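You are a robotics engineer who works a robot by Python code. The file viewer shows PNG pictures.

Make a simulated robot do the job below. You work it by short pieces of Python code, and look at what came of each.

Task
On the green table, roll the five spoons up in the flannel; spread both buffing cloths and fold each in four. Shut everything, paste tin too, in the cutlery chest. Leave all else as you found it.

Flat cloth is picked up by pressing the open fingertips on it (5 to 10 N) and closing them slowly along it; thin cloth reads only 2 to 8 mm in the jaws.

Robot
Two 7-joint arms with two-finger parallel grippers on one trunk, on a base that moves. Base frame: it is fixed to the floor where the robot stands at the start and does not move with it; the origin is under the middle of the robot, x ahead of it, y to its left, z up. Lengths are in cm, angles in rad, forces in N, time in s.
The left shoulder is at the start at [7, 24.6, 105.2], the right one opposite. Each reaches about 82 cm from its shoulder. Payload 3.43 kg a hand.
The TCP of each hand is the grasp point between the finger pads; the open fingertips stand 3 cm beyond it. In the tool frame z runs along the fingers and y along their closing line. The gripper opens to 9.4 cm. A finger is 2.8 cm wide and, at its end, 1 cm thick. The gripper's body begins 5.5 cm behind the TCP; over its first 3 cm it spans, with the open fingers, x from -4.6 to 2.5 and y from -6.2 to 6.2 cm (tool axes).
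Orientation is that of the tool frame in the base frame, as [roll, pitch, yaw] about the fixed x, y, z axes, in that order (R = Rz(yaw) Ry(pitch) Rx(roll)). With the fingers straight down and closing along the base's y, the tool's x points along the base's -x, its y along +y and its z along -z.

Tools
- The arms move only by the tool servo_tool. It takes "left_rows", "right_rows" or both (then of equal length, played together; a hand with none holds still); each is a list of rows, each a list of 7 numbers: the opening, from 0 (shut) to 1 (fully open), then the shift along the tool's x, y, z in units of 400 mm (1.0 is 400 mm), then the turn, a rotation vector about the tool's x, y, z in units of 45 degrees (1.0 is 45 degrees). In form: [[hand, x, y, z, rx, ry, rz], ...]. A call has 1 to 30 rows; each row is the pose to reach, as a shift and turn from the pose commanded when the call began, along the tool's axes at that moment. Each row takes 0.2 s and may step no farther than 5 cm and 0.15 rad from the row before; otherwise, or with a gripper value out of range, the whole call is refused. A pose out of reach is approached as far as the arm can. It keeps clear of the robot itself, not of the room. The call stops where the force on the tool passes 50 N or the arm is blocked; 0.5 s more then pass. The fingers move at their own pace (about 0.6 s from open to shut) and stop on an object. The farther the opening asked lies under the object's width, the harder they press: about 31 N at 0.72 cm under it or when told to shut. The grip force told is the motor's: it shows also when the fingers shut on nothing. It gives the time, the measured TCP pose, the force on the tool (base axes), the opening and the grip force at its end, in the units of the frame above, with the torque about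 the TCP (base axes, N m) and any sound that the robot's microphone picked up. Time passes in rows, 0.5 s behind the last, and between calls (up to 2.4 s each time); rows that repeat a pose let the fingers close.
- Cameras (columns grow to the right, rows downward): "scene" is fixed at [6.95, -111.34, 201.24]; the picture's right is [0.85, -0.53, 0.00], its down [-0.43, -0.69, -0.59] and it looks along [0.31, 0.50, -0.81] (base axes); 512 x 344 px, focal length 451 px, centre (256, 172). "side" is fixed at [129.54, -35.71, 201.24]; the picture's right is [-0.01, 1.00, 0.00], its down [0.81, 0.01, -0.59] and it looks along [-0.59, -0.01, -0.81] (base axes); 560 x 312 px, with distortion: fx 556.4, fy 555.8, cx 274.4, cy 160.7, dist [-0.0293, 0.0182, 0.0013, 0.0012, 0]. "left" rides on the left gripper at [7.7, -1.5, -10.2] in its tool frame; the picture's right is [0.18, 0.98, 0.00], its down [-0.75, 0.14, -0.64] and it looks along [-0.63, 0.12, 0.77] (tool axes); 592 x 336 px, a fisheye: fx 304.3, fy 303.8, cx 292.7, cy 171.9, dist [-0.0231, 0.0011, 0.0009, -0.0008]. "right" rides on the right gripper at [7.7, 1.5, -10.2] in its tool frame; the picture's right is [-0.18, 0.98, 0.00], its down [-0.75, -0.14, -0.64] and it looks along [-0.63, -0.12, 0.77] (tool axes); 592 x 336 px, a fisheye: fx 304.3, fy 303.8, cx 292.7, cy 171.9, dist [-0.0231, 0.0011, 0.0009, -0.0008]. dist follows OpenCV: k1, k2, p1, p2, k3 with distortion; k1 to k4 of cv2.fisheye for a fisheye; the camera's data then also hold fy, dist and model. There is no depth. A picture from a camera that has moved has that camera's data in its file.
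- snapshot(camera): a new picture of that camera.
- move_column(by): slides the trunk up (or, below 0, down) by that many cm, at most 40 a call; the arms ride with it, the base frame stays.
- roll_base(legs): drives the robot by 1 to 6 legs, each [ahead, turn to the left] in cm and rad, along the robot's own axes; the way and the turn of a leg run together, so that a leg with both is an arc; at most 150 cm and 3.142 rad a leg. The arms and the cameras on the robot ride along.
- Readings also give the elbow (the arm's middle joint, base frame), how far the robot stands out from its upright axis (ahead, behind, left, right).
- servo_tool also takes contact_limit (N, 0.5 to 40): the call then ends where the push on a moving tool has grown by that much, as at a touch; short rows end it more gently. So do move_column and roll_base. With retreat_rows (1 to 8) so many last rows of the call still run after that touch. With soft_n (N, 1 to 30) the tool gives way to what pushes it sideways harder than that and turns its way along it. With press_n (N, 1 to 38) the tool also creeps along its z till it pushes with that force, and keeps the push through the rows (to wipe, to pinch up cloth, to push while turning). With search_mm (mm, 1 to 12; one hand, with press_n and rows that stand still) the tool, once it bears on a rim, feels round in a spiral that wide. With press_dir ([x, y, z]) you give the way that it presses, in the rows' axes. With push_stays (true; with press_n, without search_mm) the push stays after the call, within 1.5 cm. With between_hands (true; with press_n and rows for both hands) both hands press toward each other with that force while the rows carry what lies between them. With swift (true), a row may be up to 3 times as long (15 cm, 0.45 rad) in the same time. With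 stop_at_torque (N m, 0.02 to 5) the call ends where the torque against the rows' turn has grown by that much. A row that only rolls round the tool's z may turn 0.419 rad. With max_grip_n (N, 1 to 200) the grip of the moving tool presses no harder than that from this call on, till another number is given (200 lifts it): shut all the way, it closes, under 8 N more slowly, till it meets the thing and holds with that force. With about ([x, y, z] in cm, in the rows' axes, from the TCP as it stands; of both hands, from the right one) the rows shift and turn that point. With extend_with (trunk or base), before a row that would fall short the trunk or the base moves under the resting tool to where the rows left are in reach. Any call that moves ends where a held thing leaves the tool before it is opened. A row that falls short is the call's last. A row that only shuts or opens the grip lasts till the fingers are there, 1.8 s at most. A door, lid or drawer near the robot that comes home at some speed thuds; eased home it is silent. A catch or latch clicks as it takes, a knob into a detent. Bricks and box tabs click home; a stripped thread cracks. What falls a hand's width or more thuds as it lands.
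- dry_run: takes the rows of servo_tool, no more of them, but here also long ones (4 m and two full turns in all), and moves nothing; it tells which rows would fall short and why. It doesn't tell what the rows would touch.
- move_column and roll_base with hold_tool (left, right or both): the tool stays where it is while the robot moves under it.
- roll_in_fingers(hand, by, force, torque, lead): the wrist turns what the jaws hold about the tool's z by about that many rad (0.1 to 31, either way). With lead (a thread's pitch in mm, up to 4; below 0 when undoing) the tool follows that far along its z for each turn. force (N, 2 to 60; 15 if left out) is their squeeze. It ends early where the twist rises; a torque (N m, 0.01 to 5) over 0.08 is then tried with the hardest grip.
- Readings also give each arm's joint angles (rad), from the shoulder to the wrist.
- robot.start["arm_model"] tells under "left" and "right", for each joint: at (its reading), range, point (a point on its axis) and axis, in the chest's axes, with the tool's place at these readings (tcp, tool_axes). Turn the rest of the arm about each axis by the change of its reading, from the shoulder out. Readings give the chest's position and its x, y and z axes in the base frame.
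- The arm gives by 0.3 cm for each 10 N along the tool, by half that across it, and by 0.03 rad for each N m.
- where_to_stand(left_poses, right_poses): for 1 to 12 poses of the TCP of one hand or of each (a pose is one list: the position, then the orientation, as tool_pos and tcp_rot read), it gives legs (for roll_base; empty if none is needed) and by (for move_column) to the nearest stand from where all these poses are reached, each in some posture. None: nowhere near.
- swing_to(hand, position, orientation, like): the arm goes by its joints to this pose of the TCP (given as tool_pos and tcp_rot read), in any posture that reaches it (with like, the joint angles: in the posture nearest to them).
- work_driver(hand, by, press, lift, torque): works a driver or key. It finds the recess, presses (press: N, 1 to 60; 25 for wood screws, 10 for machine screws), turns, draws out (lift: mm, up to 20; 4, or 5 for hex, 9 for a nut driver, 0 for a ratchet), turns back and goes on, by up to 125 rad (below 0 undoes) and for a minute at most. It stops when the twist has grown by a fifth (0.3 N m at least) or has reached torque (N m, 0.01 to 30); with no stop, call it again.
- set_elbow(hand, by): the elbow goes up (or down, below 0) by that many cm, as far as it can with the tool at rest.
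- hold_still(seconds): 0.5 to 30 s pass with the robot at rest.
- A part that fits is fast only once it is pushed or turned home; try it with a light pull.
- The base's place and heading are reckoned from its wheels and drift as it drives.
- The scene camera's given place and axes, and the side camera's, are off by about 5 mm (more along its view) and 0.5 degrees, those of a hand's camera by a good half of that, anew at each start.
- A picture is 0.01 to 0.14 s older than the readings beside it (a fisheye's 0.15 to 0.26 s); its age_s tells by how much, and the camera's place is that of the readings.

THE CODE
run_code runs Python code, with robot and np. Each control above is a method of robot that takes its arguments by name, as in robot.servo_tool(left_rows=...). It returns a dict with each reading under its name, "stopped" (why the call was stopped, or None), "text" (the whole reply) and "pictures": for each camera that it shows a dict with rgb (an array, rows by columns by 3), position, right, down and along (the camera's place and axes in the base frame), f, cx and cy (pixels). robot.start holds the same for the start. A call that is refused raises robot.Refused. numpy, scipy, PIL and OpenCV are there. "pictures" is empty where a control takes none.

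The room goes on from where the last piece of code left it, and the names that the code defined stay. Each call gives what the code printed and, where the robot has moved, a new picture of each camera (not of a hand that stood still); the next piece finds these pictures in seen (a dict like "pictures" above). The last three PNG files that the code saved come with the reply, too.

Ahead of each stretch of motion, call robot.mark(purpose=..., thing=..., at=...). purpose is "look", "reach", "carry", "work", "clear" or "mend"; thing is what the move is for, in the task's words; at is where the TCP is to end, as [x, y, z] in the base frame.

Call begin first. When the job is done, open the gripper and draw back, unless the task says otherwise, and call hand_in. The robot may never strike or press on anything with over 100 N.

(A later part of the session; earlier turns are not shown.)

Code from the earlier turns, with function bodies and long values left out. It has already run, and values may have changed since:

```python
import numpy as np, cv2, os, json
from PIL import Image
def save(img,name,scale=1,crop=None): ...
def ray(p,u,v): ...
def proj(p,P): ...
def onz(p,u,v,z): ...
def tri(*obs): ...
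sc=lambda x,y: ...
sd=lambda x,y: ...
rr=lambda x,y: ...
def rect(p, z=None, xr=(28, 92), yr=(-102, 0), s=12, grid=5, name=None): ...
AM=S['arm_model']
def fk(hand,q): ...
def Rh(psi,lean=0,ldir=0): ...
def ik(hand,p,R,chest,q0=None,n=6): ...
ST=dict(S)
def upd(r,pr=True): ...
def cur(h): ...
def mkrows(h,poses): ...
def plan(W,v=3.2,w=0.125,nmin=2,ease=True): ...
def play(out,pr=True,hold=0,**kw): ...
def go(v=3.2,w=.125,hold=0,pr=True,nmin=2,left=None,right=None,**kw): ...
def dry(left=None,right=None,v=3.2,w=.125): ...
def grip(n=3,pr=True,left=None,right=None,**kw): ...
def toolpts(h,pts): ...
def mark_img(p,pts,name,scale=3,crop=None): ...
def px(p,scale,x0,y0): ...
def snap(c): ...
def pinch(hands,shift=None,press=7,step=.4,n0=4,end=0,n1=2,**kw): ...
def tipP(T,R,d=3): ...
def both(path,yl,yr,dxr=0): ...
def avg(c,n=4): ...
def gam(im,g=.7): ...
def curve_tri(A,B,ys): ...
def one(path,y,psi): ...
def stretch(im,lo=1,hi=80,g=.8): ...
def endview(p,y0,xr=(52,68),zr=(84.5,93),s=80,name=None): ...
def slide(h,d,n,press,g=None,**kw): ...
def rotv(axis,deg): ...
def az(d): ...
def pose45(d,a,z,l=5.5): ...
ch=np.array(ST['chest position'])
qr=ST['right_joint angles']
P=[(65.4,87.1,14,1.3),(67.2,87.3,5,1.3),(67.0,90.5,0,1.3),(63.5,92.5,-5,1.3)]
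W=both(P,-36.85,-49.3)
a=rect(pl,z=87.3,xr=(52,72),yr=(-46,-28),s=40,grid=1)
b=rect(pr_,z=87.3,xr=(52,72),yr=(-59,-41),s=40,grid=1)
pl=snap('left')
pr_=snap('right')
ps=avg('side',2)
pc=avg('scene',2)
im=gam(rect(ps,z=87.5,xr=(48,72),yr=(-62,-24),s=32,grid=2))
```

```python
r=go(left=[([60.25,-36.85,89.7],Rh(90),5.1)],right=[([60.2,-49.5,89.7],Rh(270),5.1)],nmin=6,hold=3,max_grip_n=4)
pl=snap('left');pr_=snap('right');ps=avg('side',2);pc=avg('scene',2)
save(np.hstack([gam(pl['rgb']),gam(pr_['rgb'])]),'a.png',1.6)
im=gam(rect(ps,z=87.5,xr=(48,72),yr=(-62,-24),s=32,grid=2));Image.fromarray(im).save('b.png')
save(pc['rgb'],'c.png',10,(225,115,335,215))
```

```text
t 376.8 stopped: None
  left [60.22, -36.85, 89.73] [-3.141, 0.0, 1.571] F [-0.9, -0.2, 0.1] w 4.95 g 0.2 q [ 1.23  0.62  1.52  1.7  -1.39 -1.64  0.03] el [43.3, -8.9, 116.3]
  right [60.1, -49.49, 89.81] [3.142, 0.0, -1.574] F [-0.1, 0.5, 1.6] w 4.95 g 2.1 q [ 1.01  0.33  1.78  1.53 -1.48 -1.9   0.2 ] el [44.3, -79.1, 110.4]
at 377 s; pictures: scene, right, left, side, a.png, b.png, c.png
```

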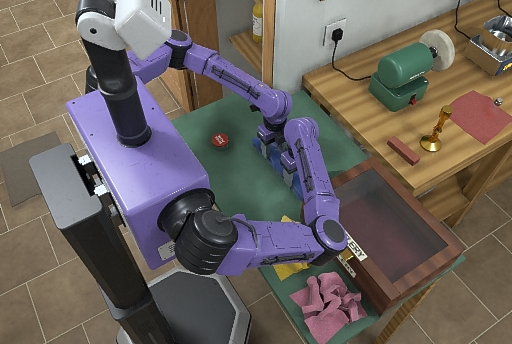

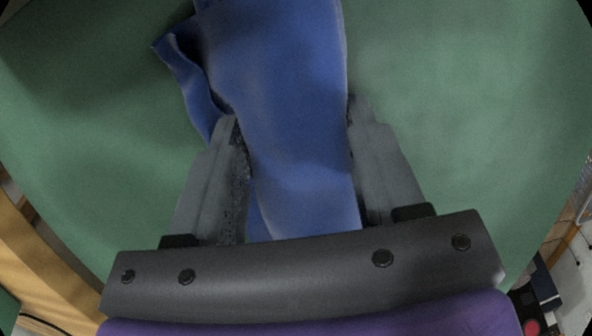

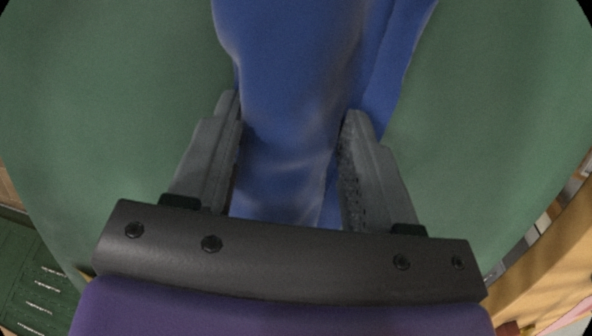

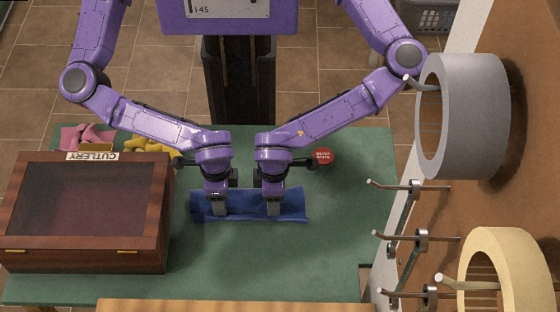

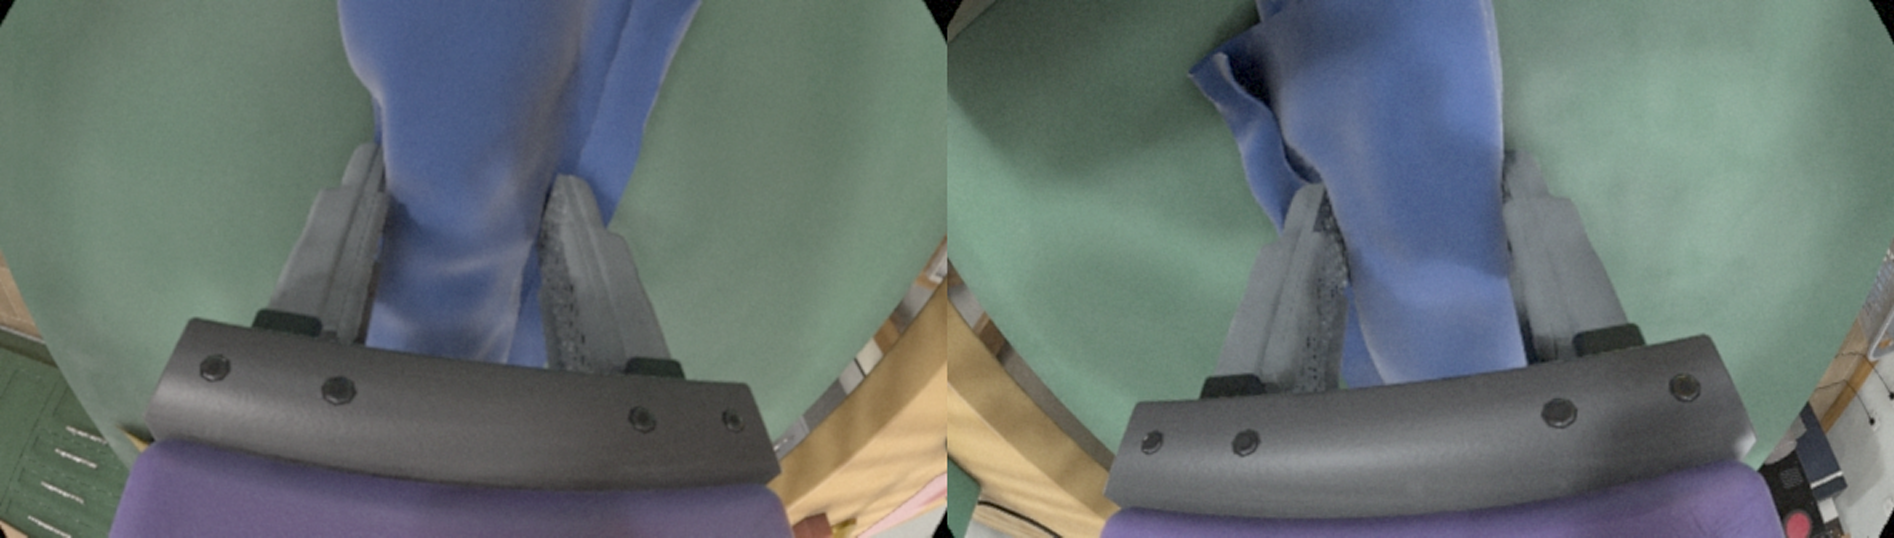

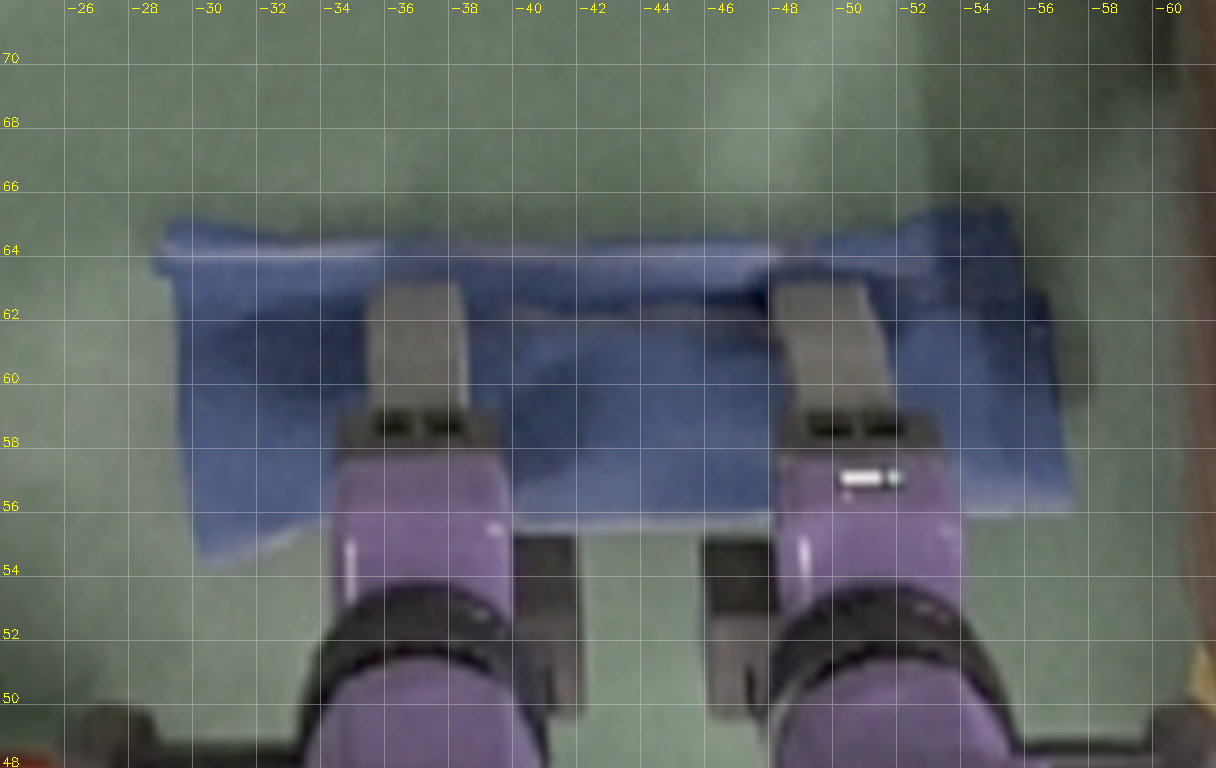

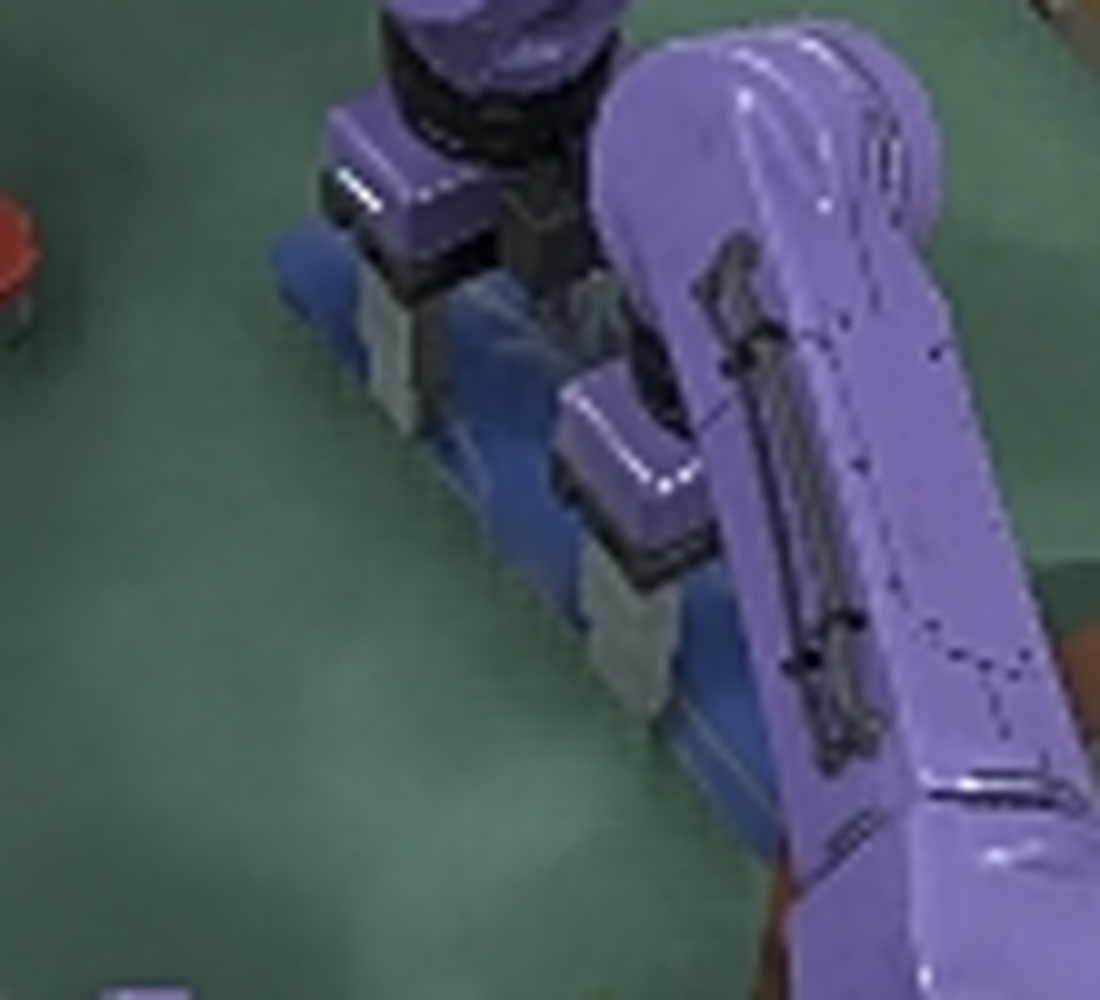

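```python
r=go(left=[([60.25,-36.85,89.45],Rh(90),5.2),([62.3,-36.85,89.4],Rh(90),9.3)],right=[([60.2,-49.5,89.55],Rh(270),5.2),([62.25,-49.5,89.45],Rh(270),9.3)],v=.35,hold=1)
pl=snap('left');pr_=snap('right');ps=avg('side',2);pc=avg('scene',2)
save(np.hstack([gam(pl['rgb']),gam(pr_['rgb'])]),'a.png',1.6)
im=gam(rect(ps,z=87,xr=(48,72),yr=(-62,-24),s=32,grid=2));Image.fromarray(im).save('b.png')
```

```text
t 379.1 stopped: None
  left [62.33, -36.8, 89.36] [-3.138, 0.0, 1.571] F [-1.0, -0.3, 0.1] w 9.04 g 0.2 q [ 1.22  0.58  1.54  1.6  -1.38 -1.64 -0.03] el [43.8, -9.9, 116.0]
  right [62.3, -49.49, 89.4] [3.142, 0.002, -1.569] F [-0.7, 0.3, 0.1] w 9.04 g 0.0 q [ 1.01  0.29  1.81  1.43 -1.5  -1.89  0.12] el [44.5, -77.9, 110.4]
at 379 s; pictures: scene, right, left, side, a.png, b.png
```

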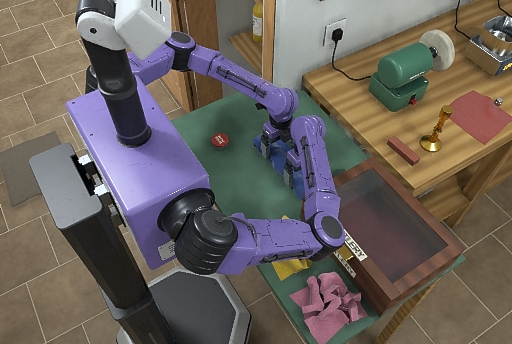

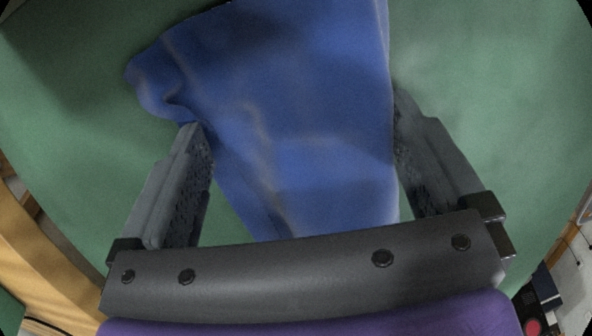

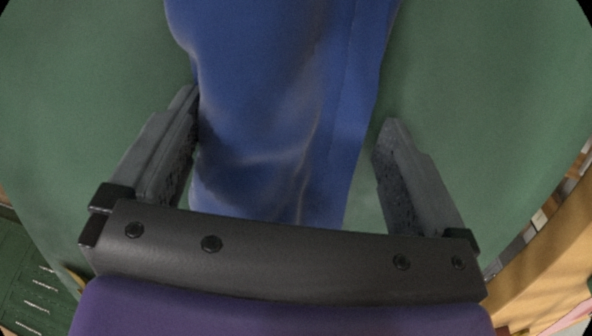

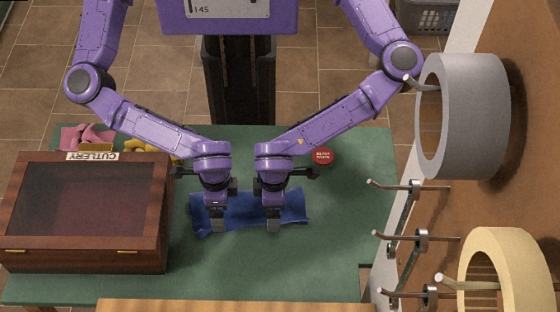

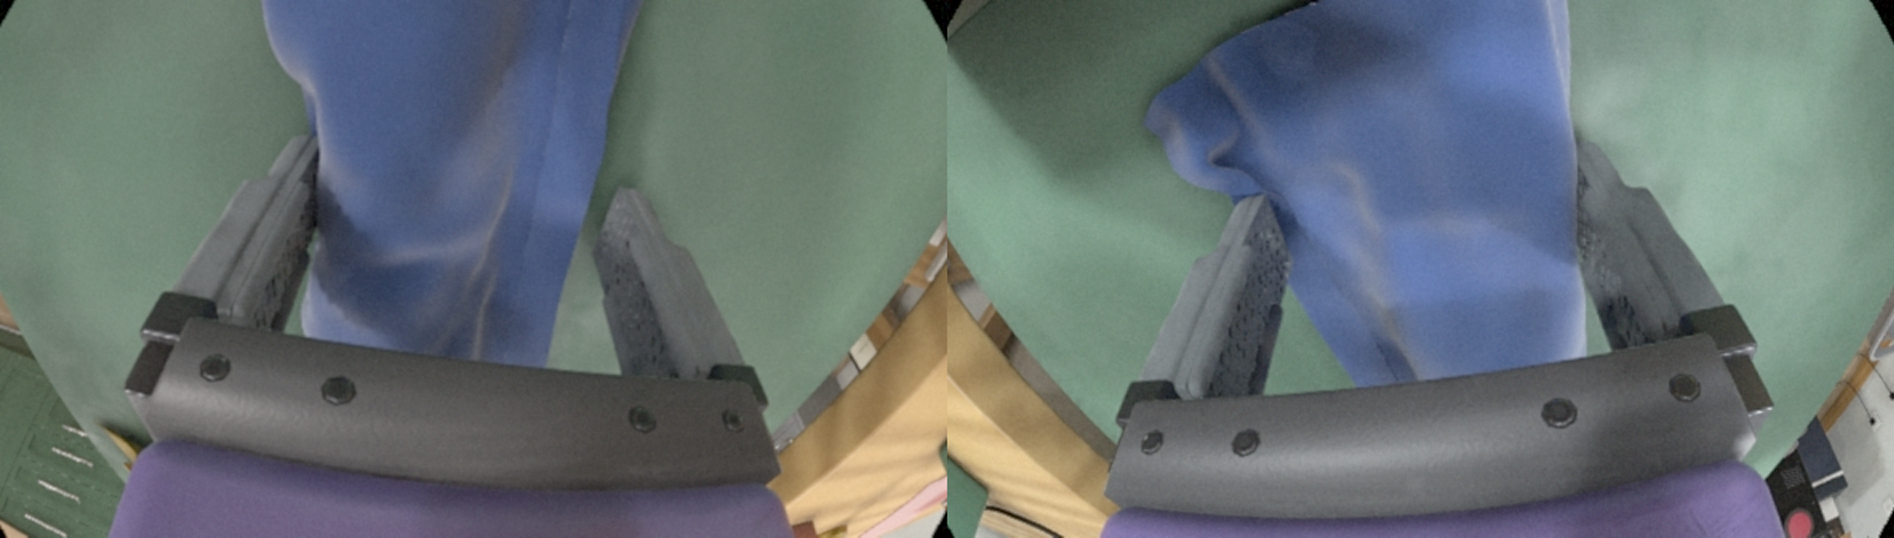

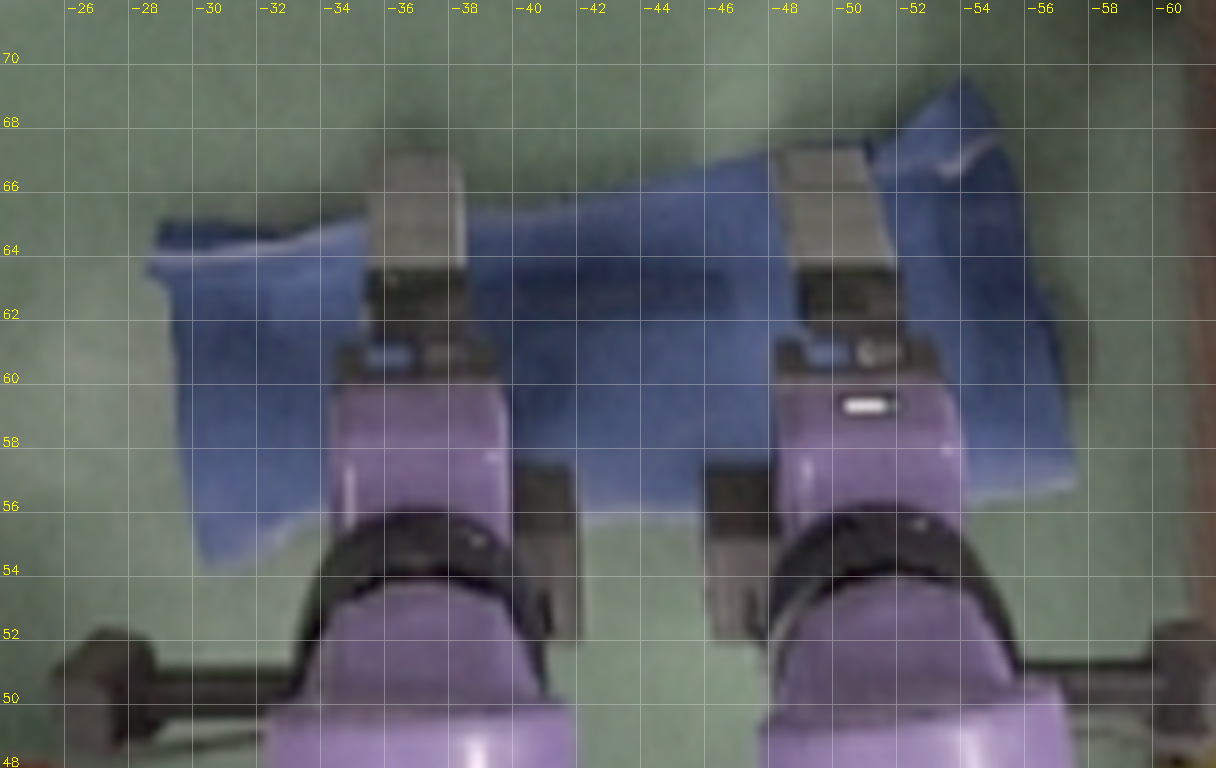

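```python
r=go(left=[([62.3,-36.8,91.2],Rh(90),9.0),([60.6,-36.2,91.2],Rh(90),6.1),([60.5,-36.0,90.3],Rh(90),6.0)],v=1.0,pr=False,nmin=6)
r=go(left=[([60.5,-36.0,89.12],Rh(90),6.0)],v=.5,hold=1)
r=go(left=[([62.1,-36.0,89.08],Rh(90),9.3),([62.7,-36.0,89.08],Rh(90),9.3)],v=.35,hold=1)
pl=snap('left');pr_=snap('right');ps=avg('side',2);pc=avg('scene',2)
save(np.hstack([gam(pl['rgb']),gam(pr_['rgb'])]),'a.png',1.6)
im=gam(rect(ps,z=87,xr=(48,72),yr=(-62,-24),s=32,grid=2));Image.fromarray(im).save('b.png')
```

```text
t 382.4 stopped: None
  left [60.5, -36.02, 89.24] [-3.14, 0.0, 1.571] F [-0.5, 0.4, 2.4] w 5.96 g 0.2 q [ 1.23  0.63  1.52  1.69 -1.4  -1.62  0.  ] el [43.0, -8.5, 116.3]
  right [62.29, -49.5, 89.42] [3.142, 0.002, -1.569] F [-0.5, 0.7, 0.2] w 9.04 g 0.1 q [ 1.02  0.29  1.81  1.43 -1.5  -1.89  0.12] el [44.5, -77.9, 110.4]
t 384.3 stopped: None
  left [62.59, -36.0, 89.06] [3.136, -0.007, 1.571] F [-1.9, 0.2, 2.6] w 9.32 g 0.1 q [ 1.22  0.59  1.54  1.6  -1.4  -1.63 -0.04] el [43.5, -9.6, 115.9]
  right [62.28, -49.49, 89.42] [-3.14, 0.002, -1.569] F [-0.2, 0.5, -0.2] w 9.04 g 0.0 q [ 1.02  0.29  1.81  1.43 -1.5  -1.89  0.12] el [44.5, -78.0, 110.4]
at 384 s; pictures: scene, left, side, a.png, b.png
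```

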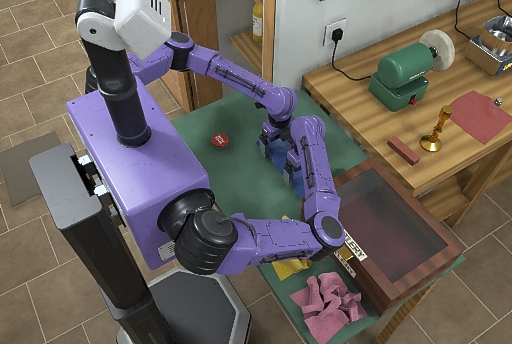

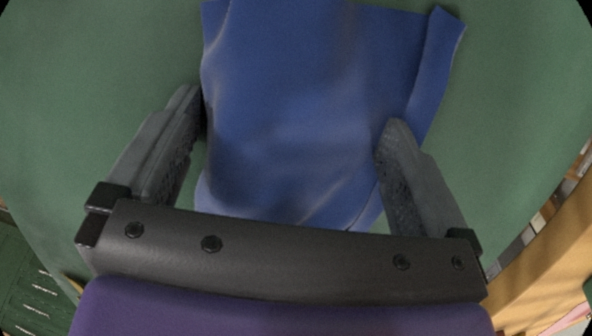

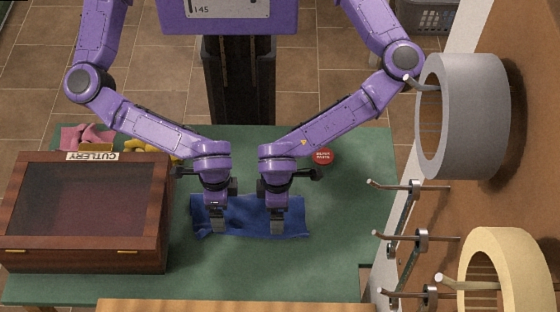

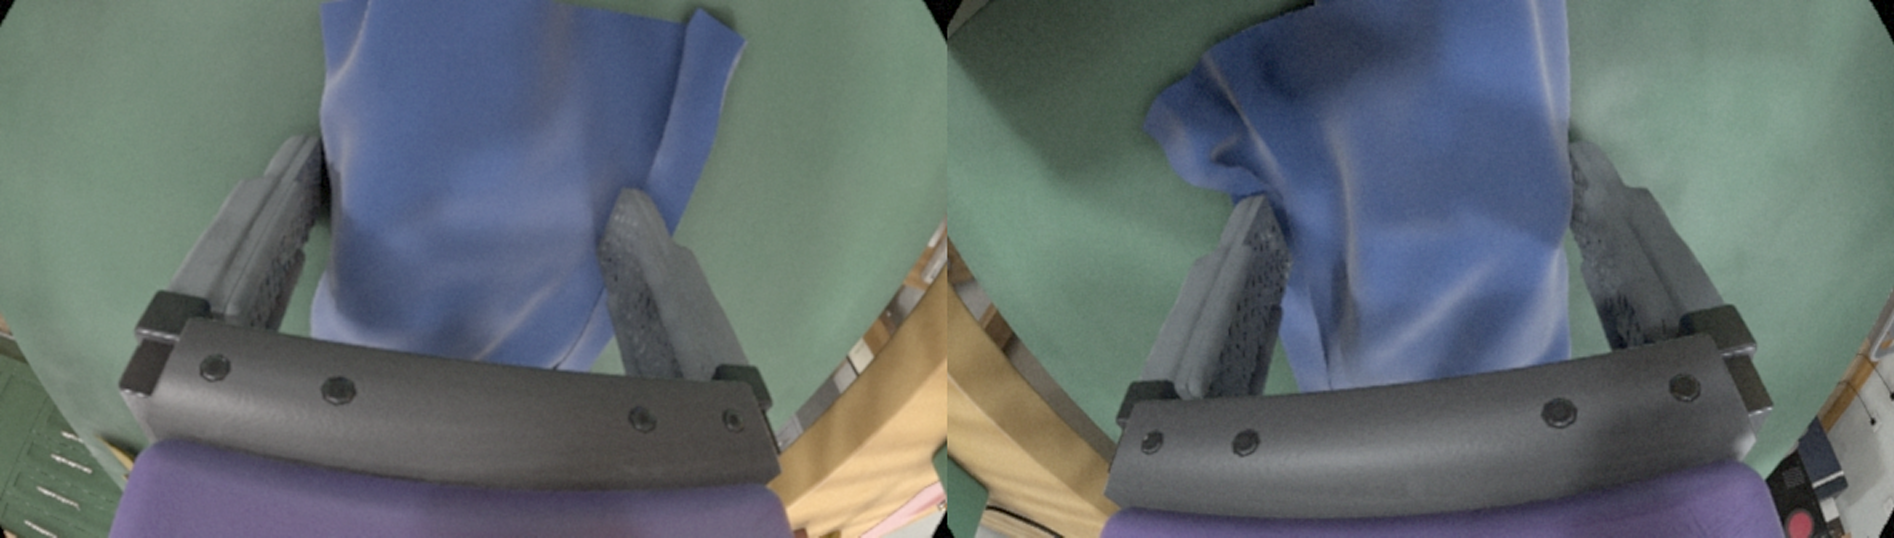

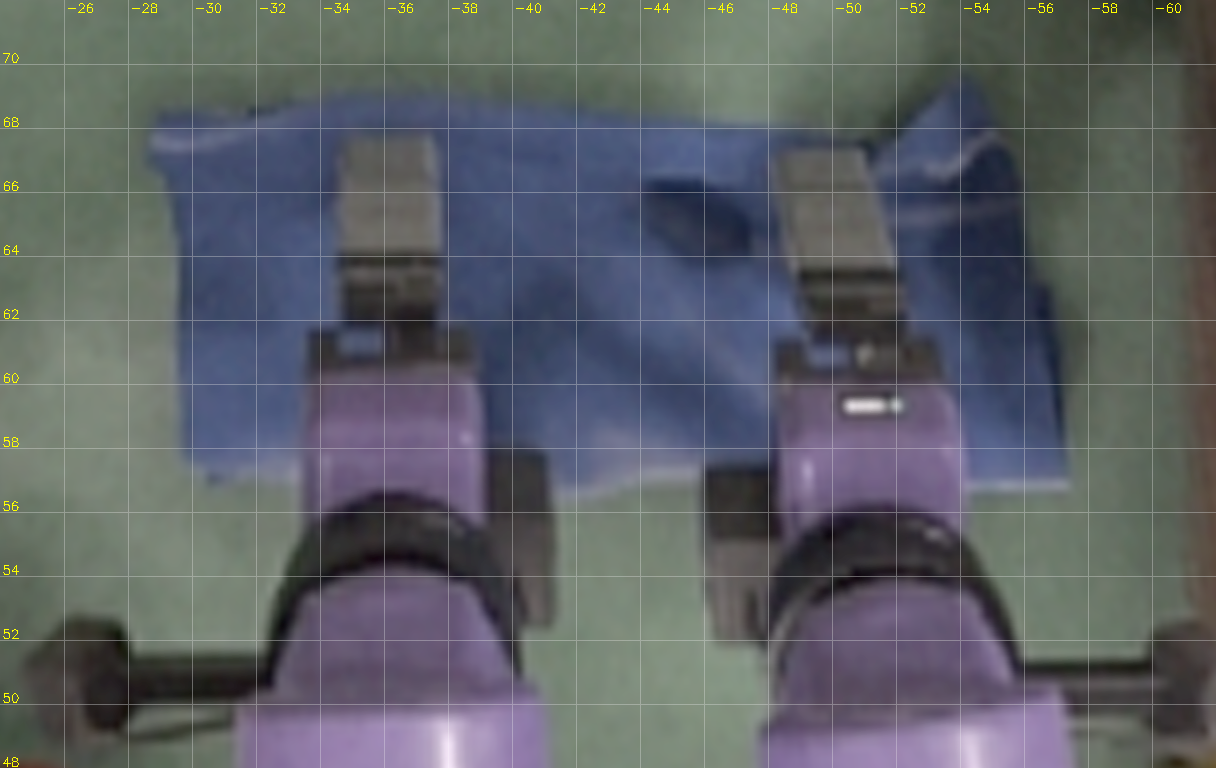

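```python
robot.mark(purpose='carry',thing='flannel roll',at=[60.4,-30.5,89.75])
r=go(left=[([62.4,-36.4,89.9],Rh(90),9.0),([60.5,-36.8,89.85],Rh(90),5.2),([60.4,-36.8,89.8],Rh(90),4.4)],
     right=[([62.2,-49.5,89.95],Rh(270),9.0),([60.5,-49.5,89.9],Rh(270),5.4),([60.4,-49.5,89.85],Rh(270),4.6)],v=.5,hold=3,max_grip_n=3)
r=go(left=[([60.4,-30.5,89.8],Rh(90),4.4)],right=[([60.4,-43.2,89.85],Rh(270),4.6)],v=1.0,hold=1)
pl=snap('left');pr_=snap('right');ps=avg('side',2);pc=avg('scene',2)
save(np.hstack([gam(pl['rgb']),gam(pr_['rgb'])]),'a.png',1.6)
im=gam(rect(ps,z=87,xr=(48,72),yr=(-58,-18),s=32,grid=2));Image.fromarray(im).save('b.png')
```

```text
t 387.1 stopped: None
  left [60.51, -36.77, 89.69] [-3.14, 0.002, 1.571] F [0.1, 0.3, 0.0] w 5.41 g 0.0 q [ 1.24  0.61  1.52  1.69 -1.38 -1.63  0.02] el [43.4, -9.0, 116.4]
  right [60.4, -49.49, 89.81] [3.142, 0.0, -1.571] F [-0.8, 0.2, -0.1] w 5.63 g 0.4 q [ 1.01  0.32  1.8   1.52 -1.48 -1.91  0.19] el [44.2, -78.9, 110.3]
t 389.2 stopped: None
  left [60.41, -30.51, 89.81] [-3.142, 0.002, 1.571] F [-0.3, -0.8, -0.2] w 4.28 g 0.4 q [ 1.22  0.79  1.54  1.76 -1.39 -1.61 -0.09] el [40.5, -4.8, 117.1]
  right [60.4, -43.2, 89.83] [-3.14, -0.002, -1.571] F [0.2, -0.1, 0.6] w 4.53 g 0.9 q [ 1.03  0.12  1.77  1.34 -1.51 -1.91  0.22] el [45.1, -73.1, 110.5]
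at 389 s; pictures: scene, right, left, side, a.png, b.png
```

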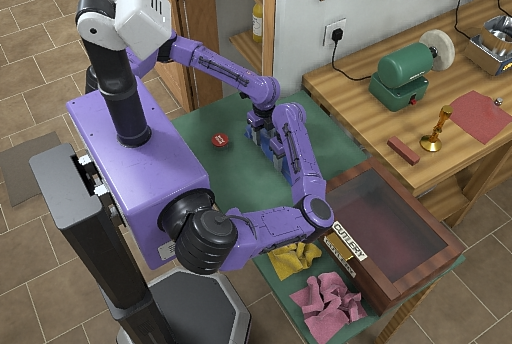

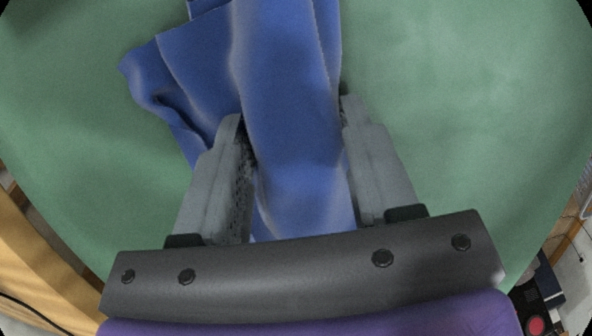

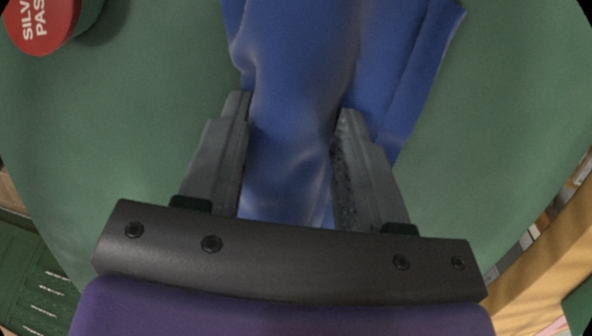

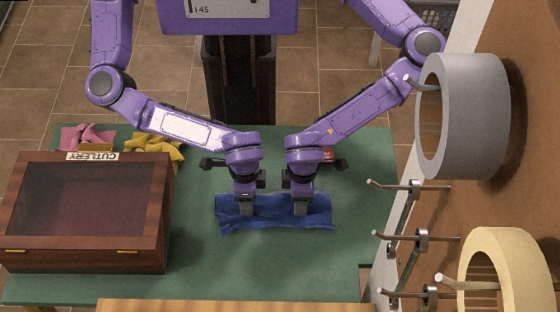

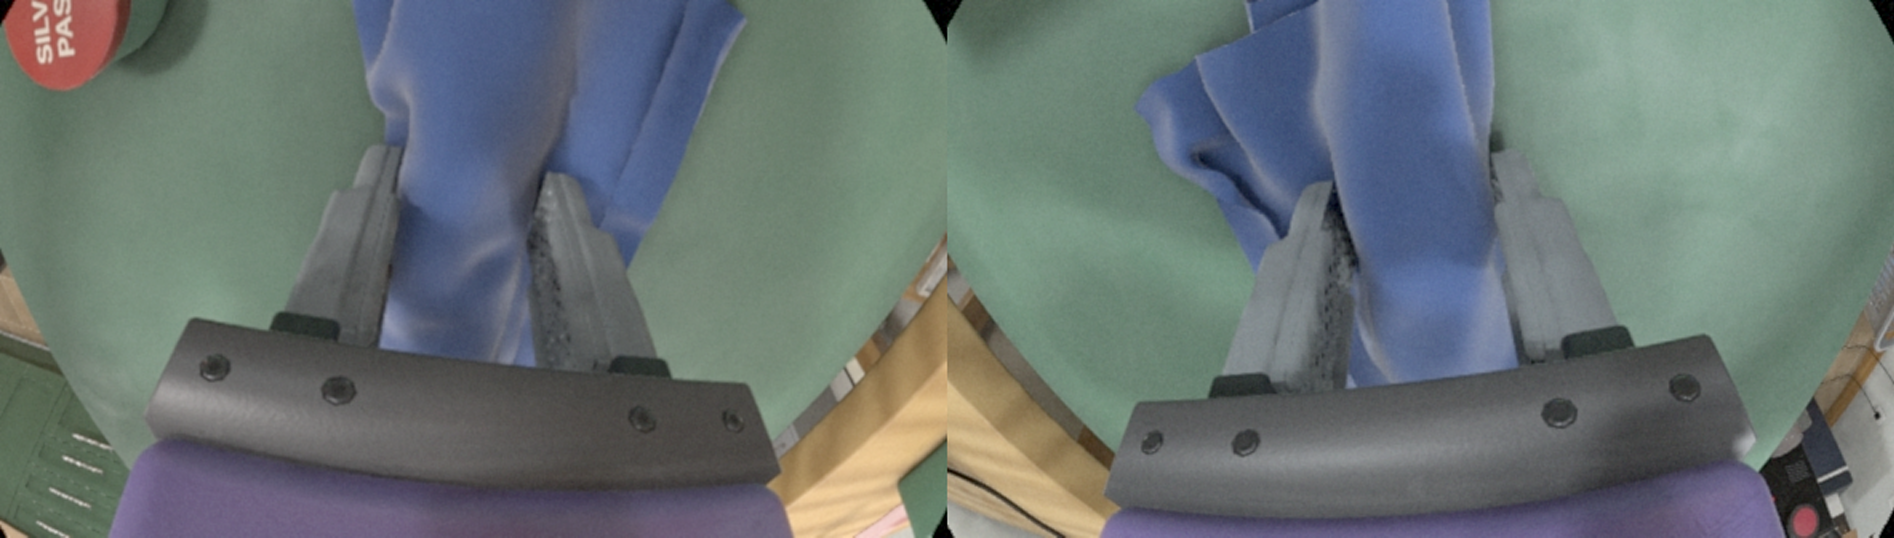

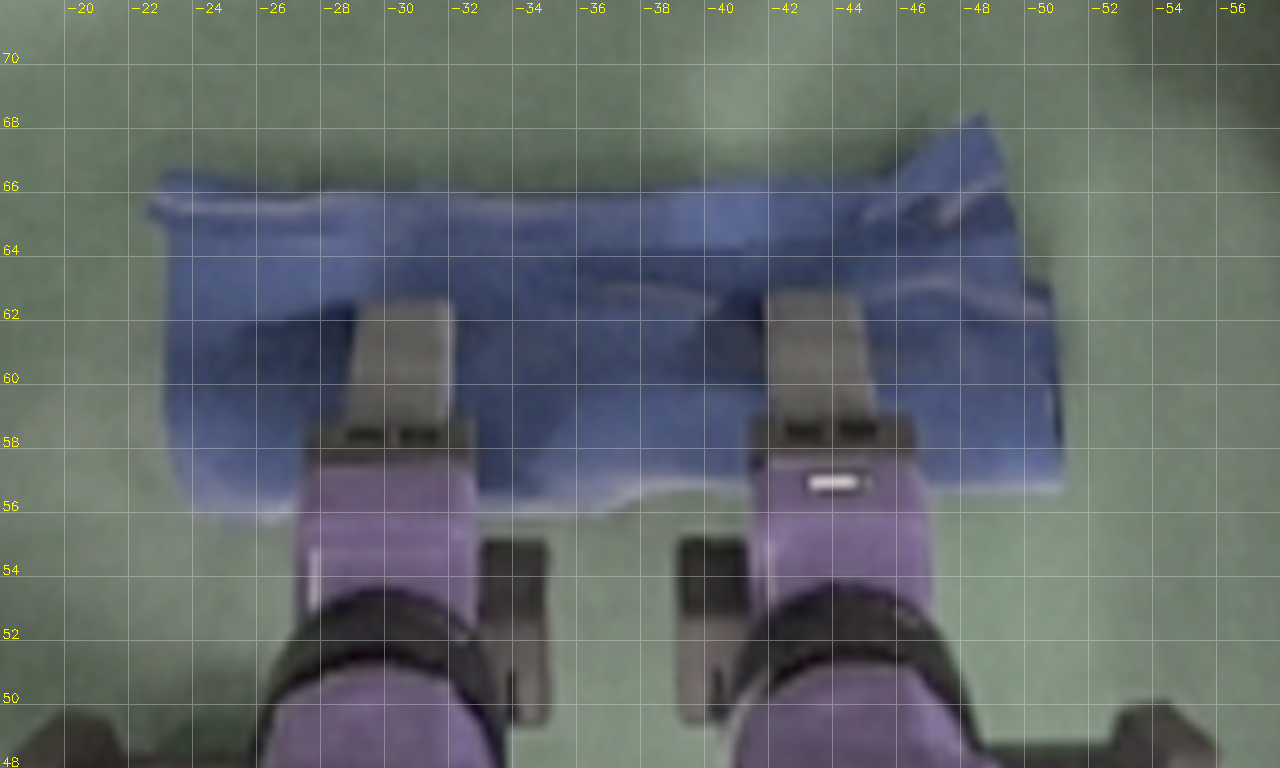

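```python
robot.mark(purpose='reach',thing='flannel roll, its two ends',at=[60.8,-24.6,89.6])
r=go(left=[([60.45,-30.5,89.12],Rh(90),4.5)],right=[([60.5,-43.2,89.18],Rh(270),4.7)],v=.4,hold=1)
r=go(left=[([61.6,-30.5,89.08],Rh(90),7.2)],right=[([61.5,-43.2,89.14],Rh(270),7.2)],v=.25,hold=1)
r=go(left=[([61.6,-30.4,92],Rh(90),7.6),([61.3,-27,95],Rh(90),8.2),([61,-22.5,94.6],Rh(90),8.4)],
     right=[([61.5,-43.3,92],Rh(270),7.6),([61.3,-46.5,95],Rh(270),8.2),([61,-51,94.6],Rh(270),8.4)],v=2.0,hold=1)
pl=avg('left',3);pr_=avg('right',3);ps=avg('side',2);pc=avg('scene',2)
save(np.hstack([gam(pl['rgb'][:260,150:450],.55),gam(pr_['rgb'][:260,150:450],.55)]),'a.png',3.2)
im=gam(rect(ps,z=87,xr=(48,74),yr=(-58,-18),s=32,grid=2));Image.fromarray(im).save('b.png')
save(pc['rgb'],'c.png',10,(225,105,335,205))
```

```text
t 390.4 stopped: None
  left [60.37, -30.53, 89.5] [-3.138, 0.0, 1.567] F [-0.5, -0.8, 6.5] w 4.39 g 3.3 q [ 1.22  0.78  1.54  1.75 -1.39 -1.6  -0.1 ] el [40.6, -4.9, 117.0]
  right [60.43, -43.22, 89.37] [-3.138, 0.0, -1.571] F [-0.3, 0.2, 5.1] w 4.58 g 2.5 q [ 1.03  0.12  1.77  1.33 -1.52 -1.89  0.2 ] el [45.1, -72.9, 110.4]
t 393.1 stopped: None
  left [61.62, -30.51, 89.06] [-3.14, -0.005, 1.567] F [-1.8, -0.3, 6.4] w 6.97 g 0.0 q [ 1.22  0.75  1.53  1.69 -1.39 -1.59 -0.13] el [41.1, -5.6, 116.9]
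  right [61.48, -43.23, 89.11] [3.14, 0.003, -1.571] F [-0.7, 0.7, 1.6] w 7.04 g 0.1 q [ 1.04  0.1   1.77  1.27 -1.52 -1.86  0.16] el [45.2, -72.5, 110.7]
t 395.2 stopped: None
  left [61.02, -22.47, 94.22] [3.14, 0.009, 1.574] F [-0.8, -0.6, -0.4] w 8.35 g 0.1 q [ 1.29  1.01  1.58  1.82 -1.28 -1.65 -0.25] el [36.6, -0.3, 120.1]
  right [61.13, -50.95, 94.46] [3.14, -0.002, -1.571] F [-0.1, 1.0, 0.4] w 8.35 g 0.2 q [ 1.08  0.37  1.83  1.59 -1.35 -2.01  0.24] el [45.0, -80.3, 112.5]
at 395 s; pictures: scene, right, left, side, a.png, b.png, c.png
```

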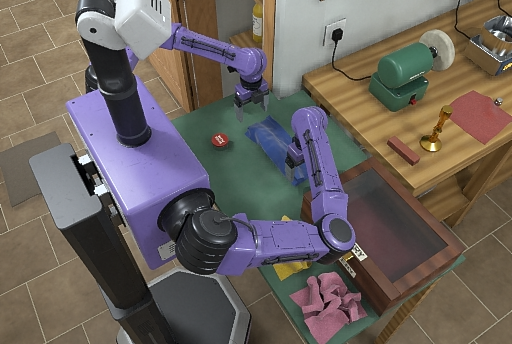

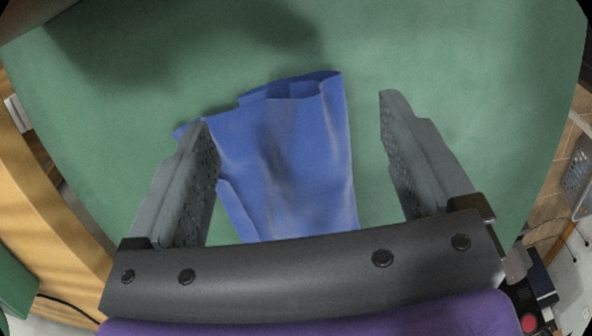

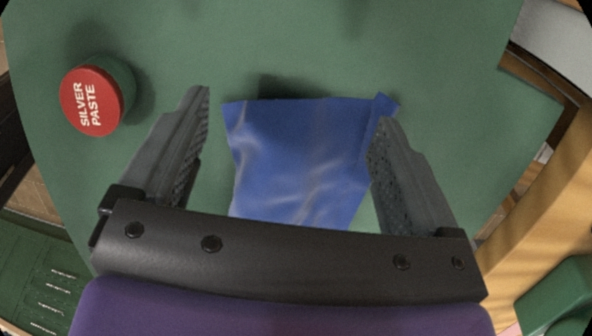

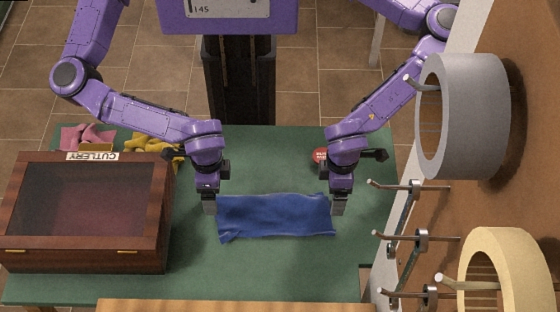

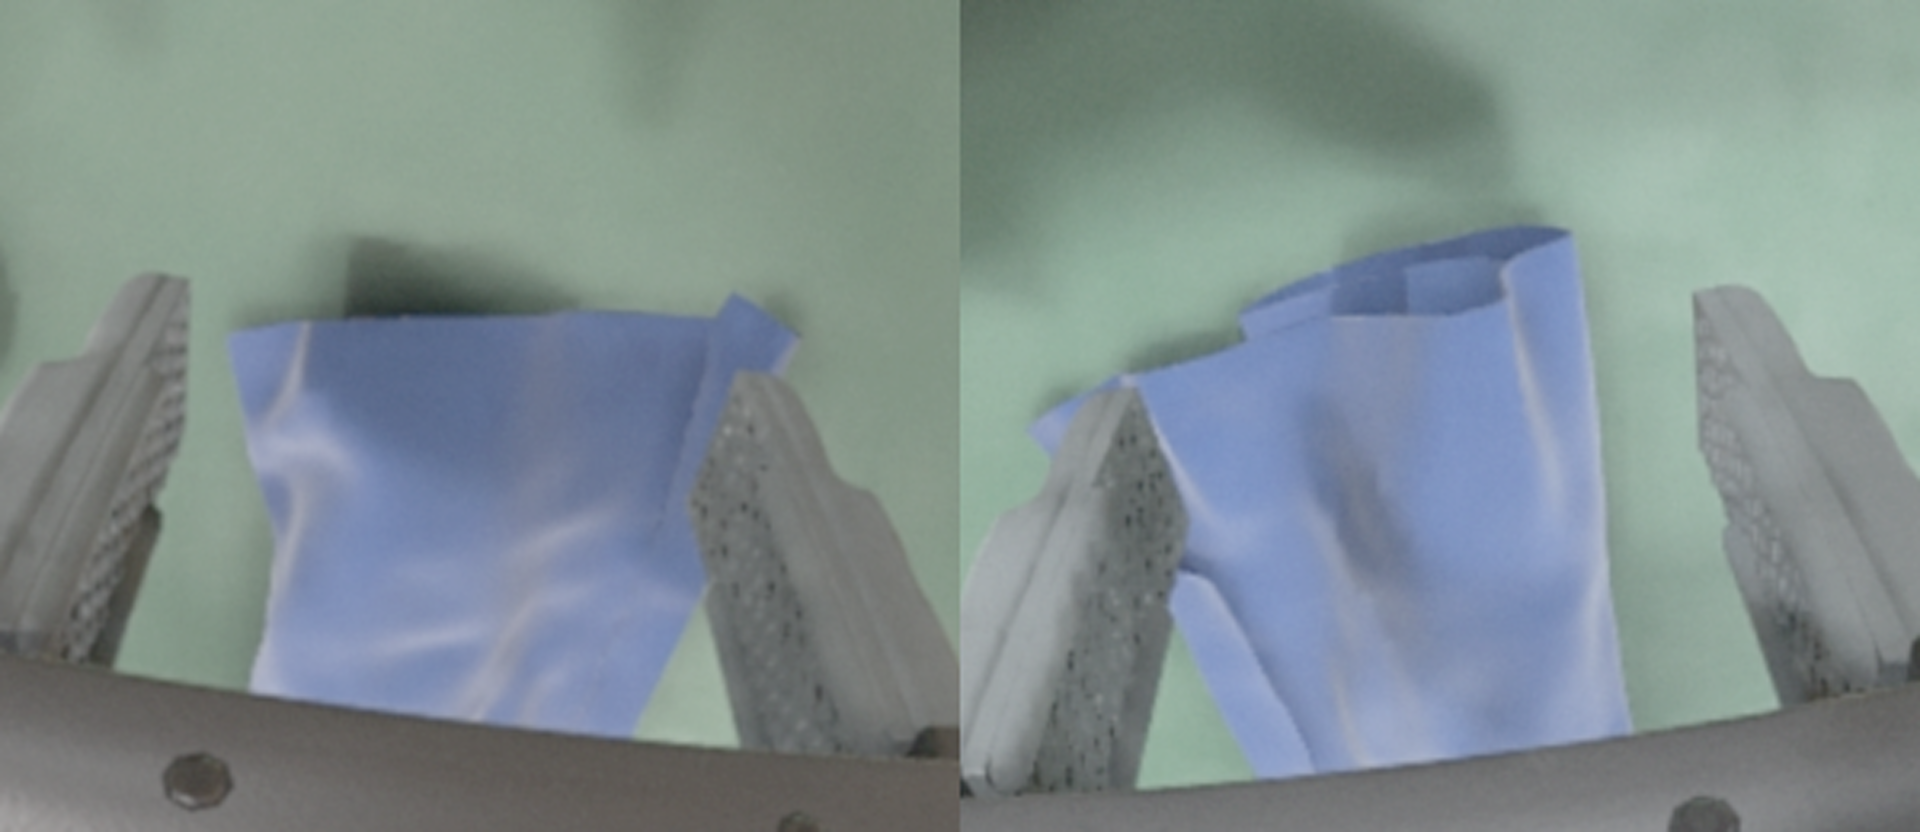

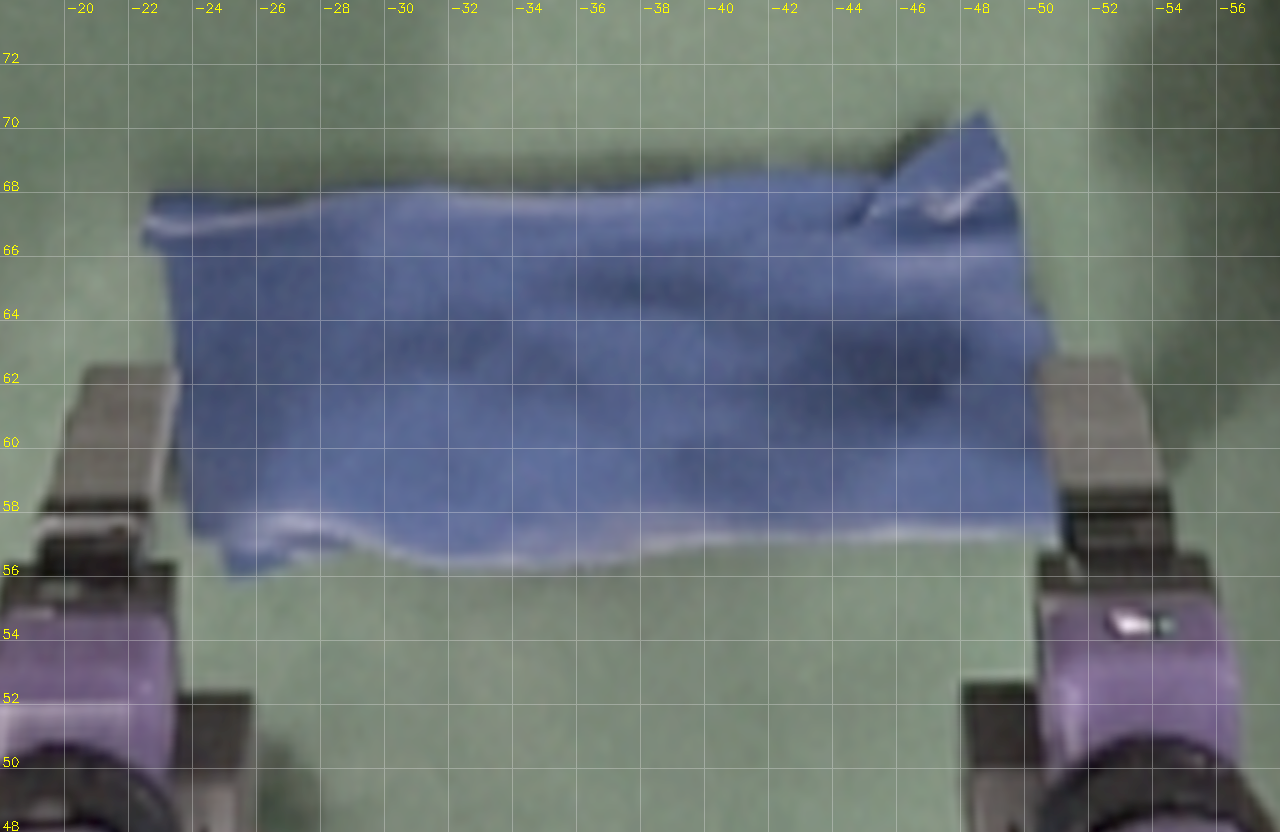

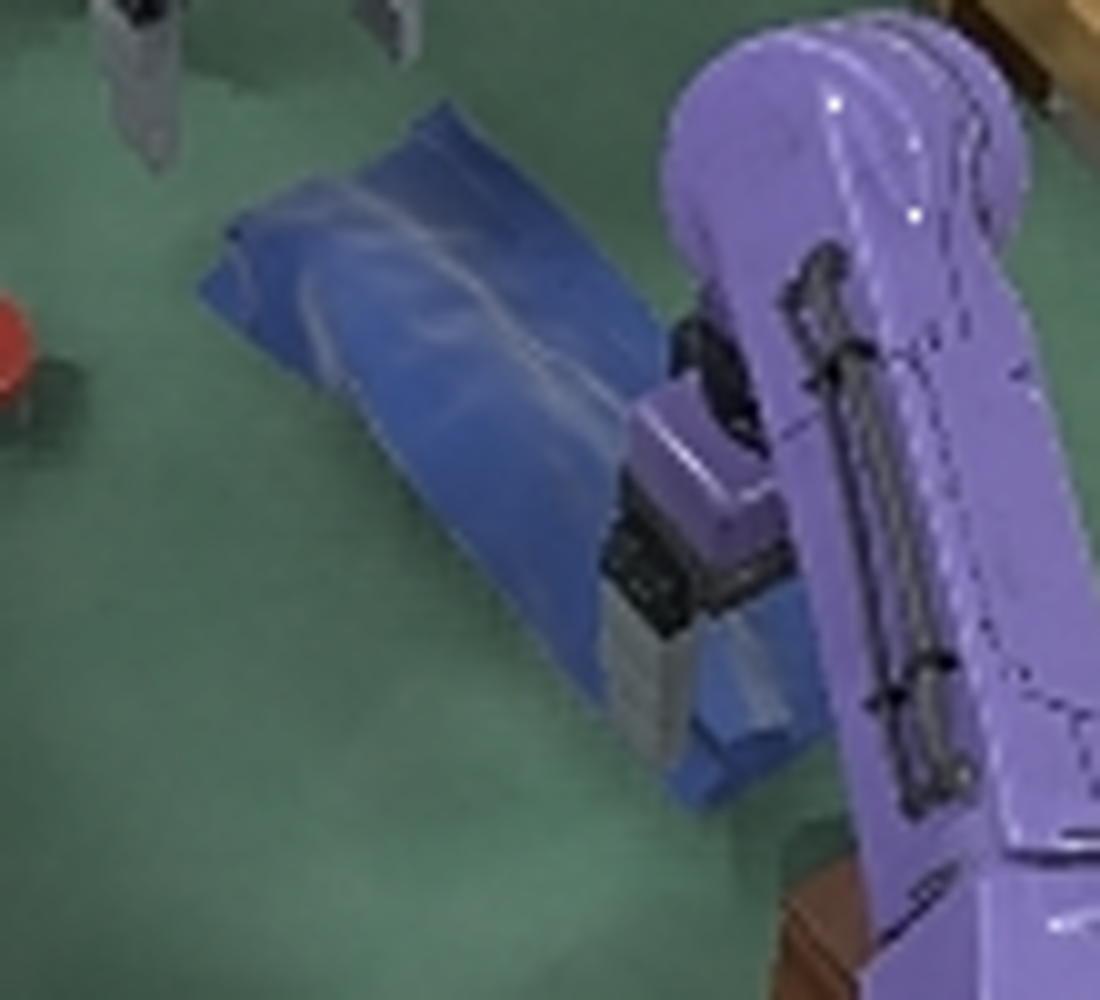

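```python
r=go(left=[([60.4,-24.4,92.6],Rh(90),9.0),([60.35,-24.6,89.5],Rh(90),9.0)],right=[([60.9,-49.7,92.6],Rh(270),8.6),([60.9,-49.45,89.5],Rh(270),8.6)],v=1.4,hold=1)
r=go(left=[([60.6,-24.75,89.5],Rh(90),2.5)],right=[([60.6,-49.3,89.5],Rh(270),2.5)],nmin=10,hold=1,max_grip_n=12)
pl=snap('left');pr_=snap('right')
save(np.hstack([gam(pl['rgb'][:260,150:450],.55),gam(pr_['rgb'][:260,150:450],.55)]),'a.png',3.2)
```

```text
t 397.1 stopped: None
  left [60.33, -24.55, 89.47] [-3.142, -0.005, 1.576] F [-0.1, 0.2, 0.6] w 9.06 g 0.1 q [ 1.22  0.94  1.54  1.78 -1.39 -1.57 -0.22] el [37.7, -1.7, 117.9]
  right [60.91, -49.47, 89.53] [3.138, -0.002, -1.571] F [-0.3, 0.7, 0.4] w 8.65 g 0.1 q [ 1.01  0.31  1.8   1.49 -1.49 -1.91  0.17] el [44.3, -78.5, 110.2]
t 401.9 stopped: None
  left [60.65, -24.76, 89.47] [-3.14, -0.005, 1.569] F [-0.7, 0.5, -0.1] w 2.25 g 0.0 q [ 1.22  0.92  1.53  1.77 -1.39 -1.57 -0.23] el [38.0, -2.0, 117.9]
  right [60.62, -49.28, 89.45] [-3.142, 0.002, -1.571] F [0.2, 0.4, -0.2] w 2.37 g 0.3 q [ 1.01  0.31  1.79  1.5  -1.49 -1.9   0.18] el [44.3, -78.6, 110.2]
at 402 s; pictures: scene, right, left, side, a.png
```

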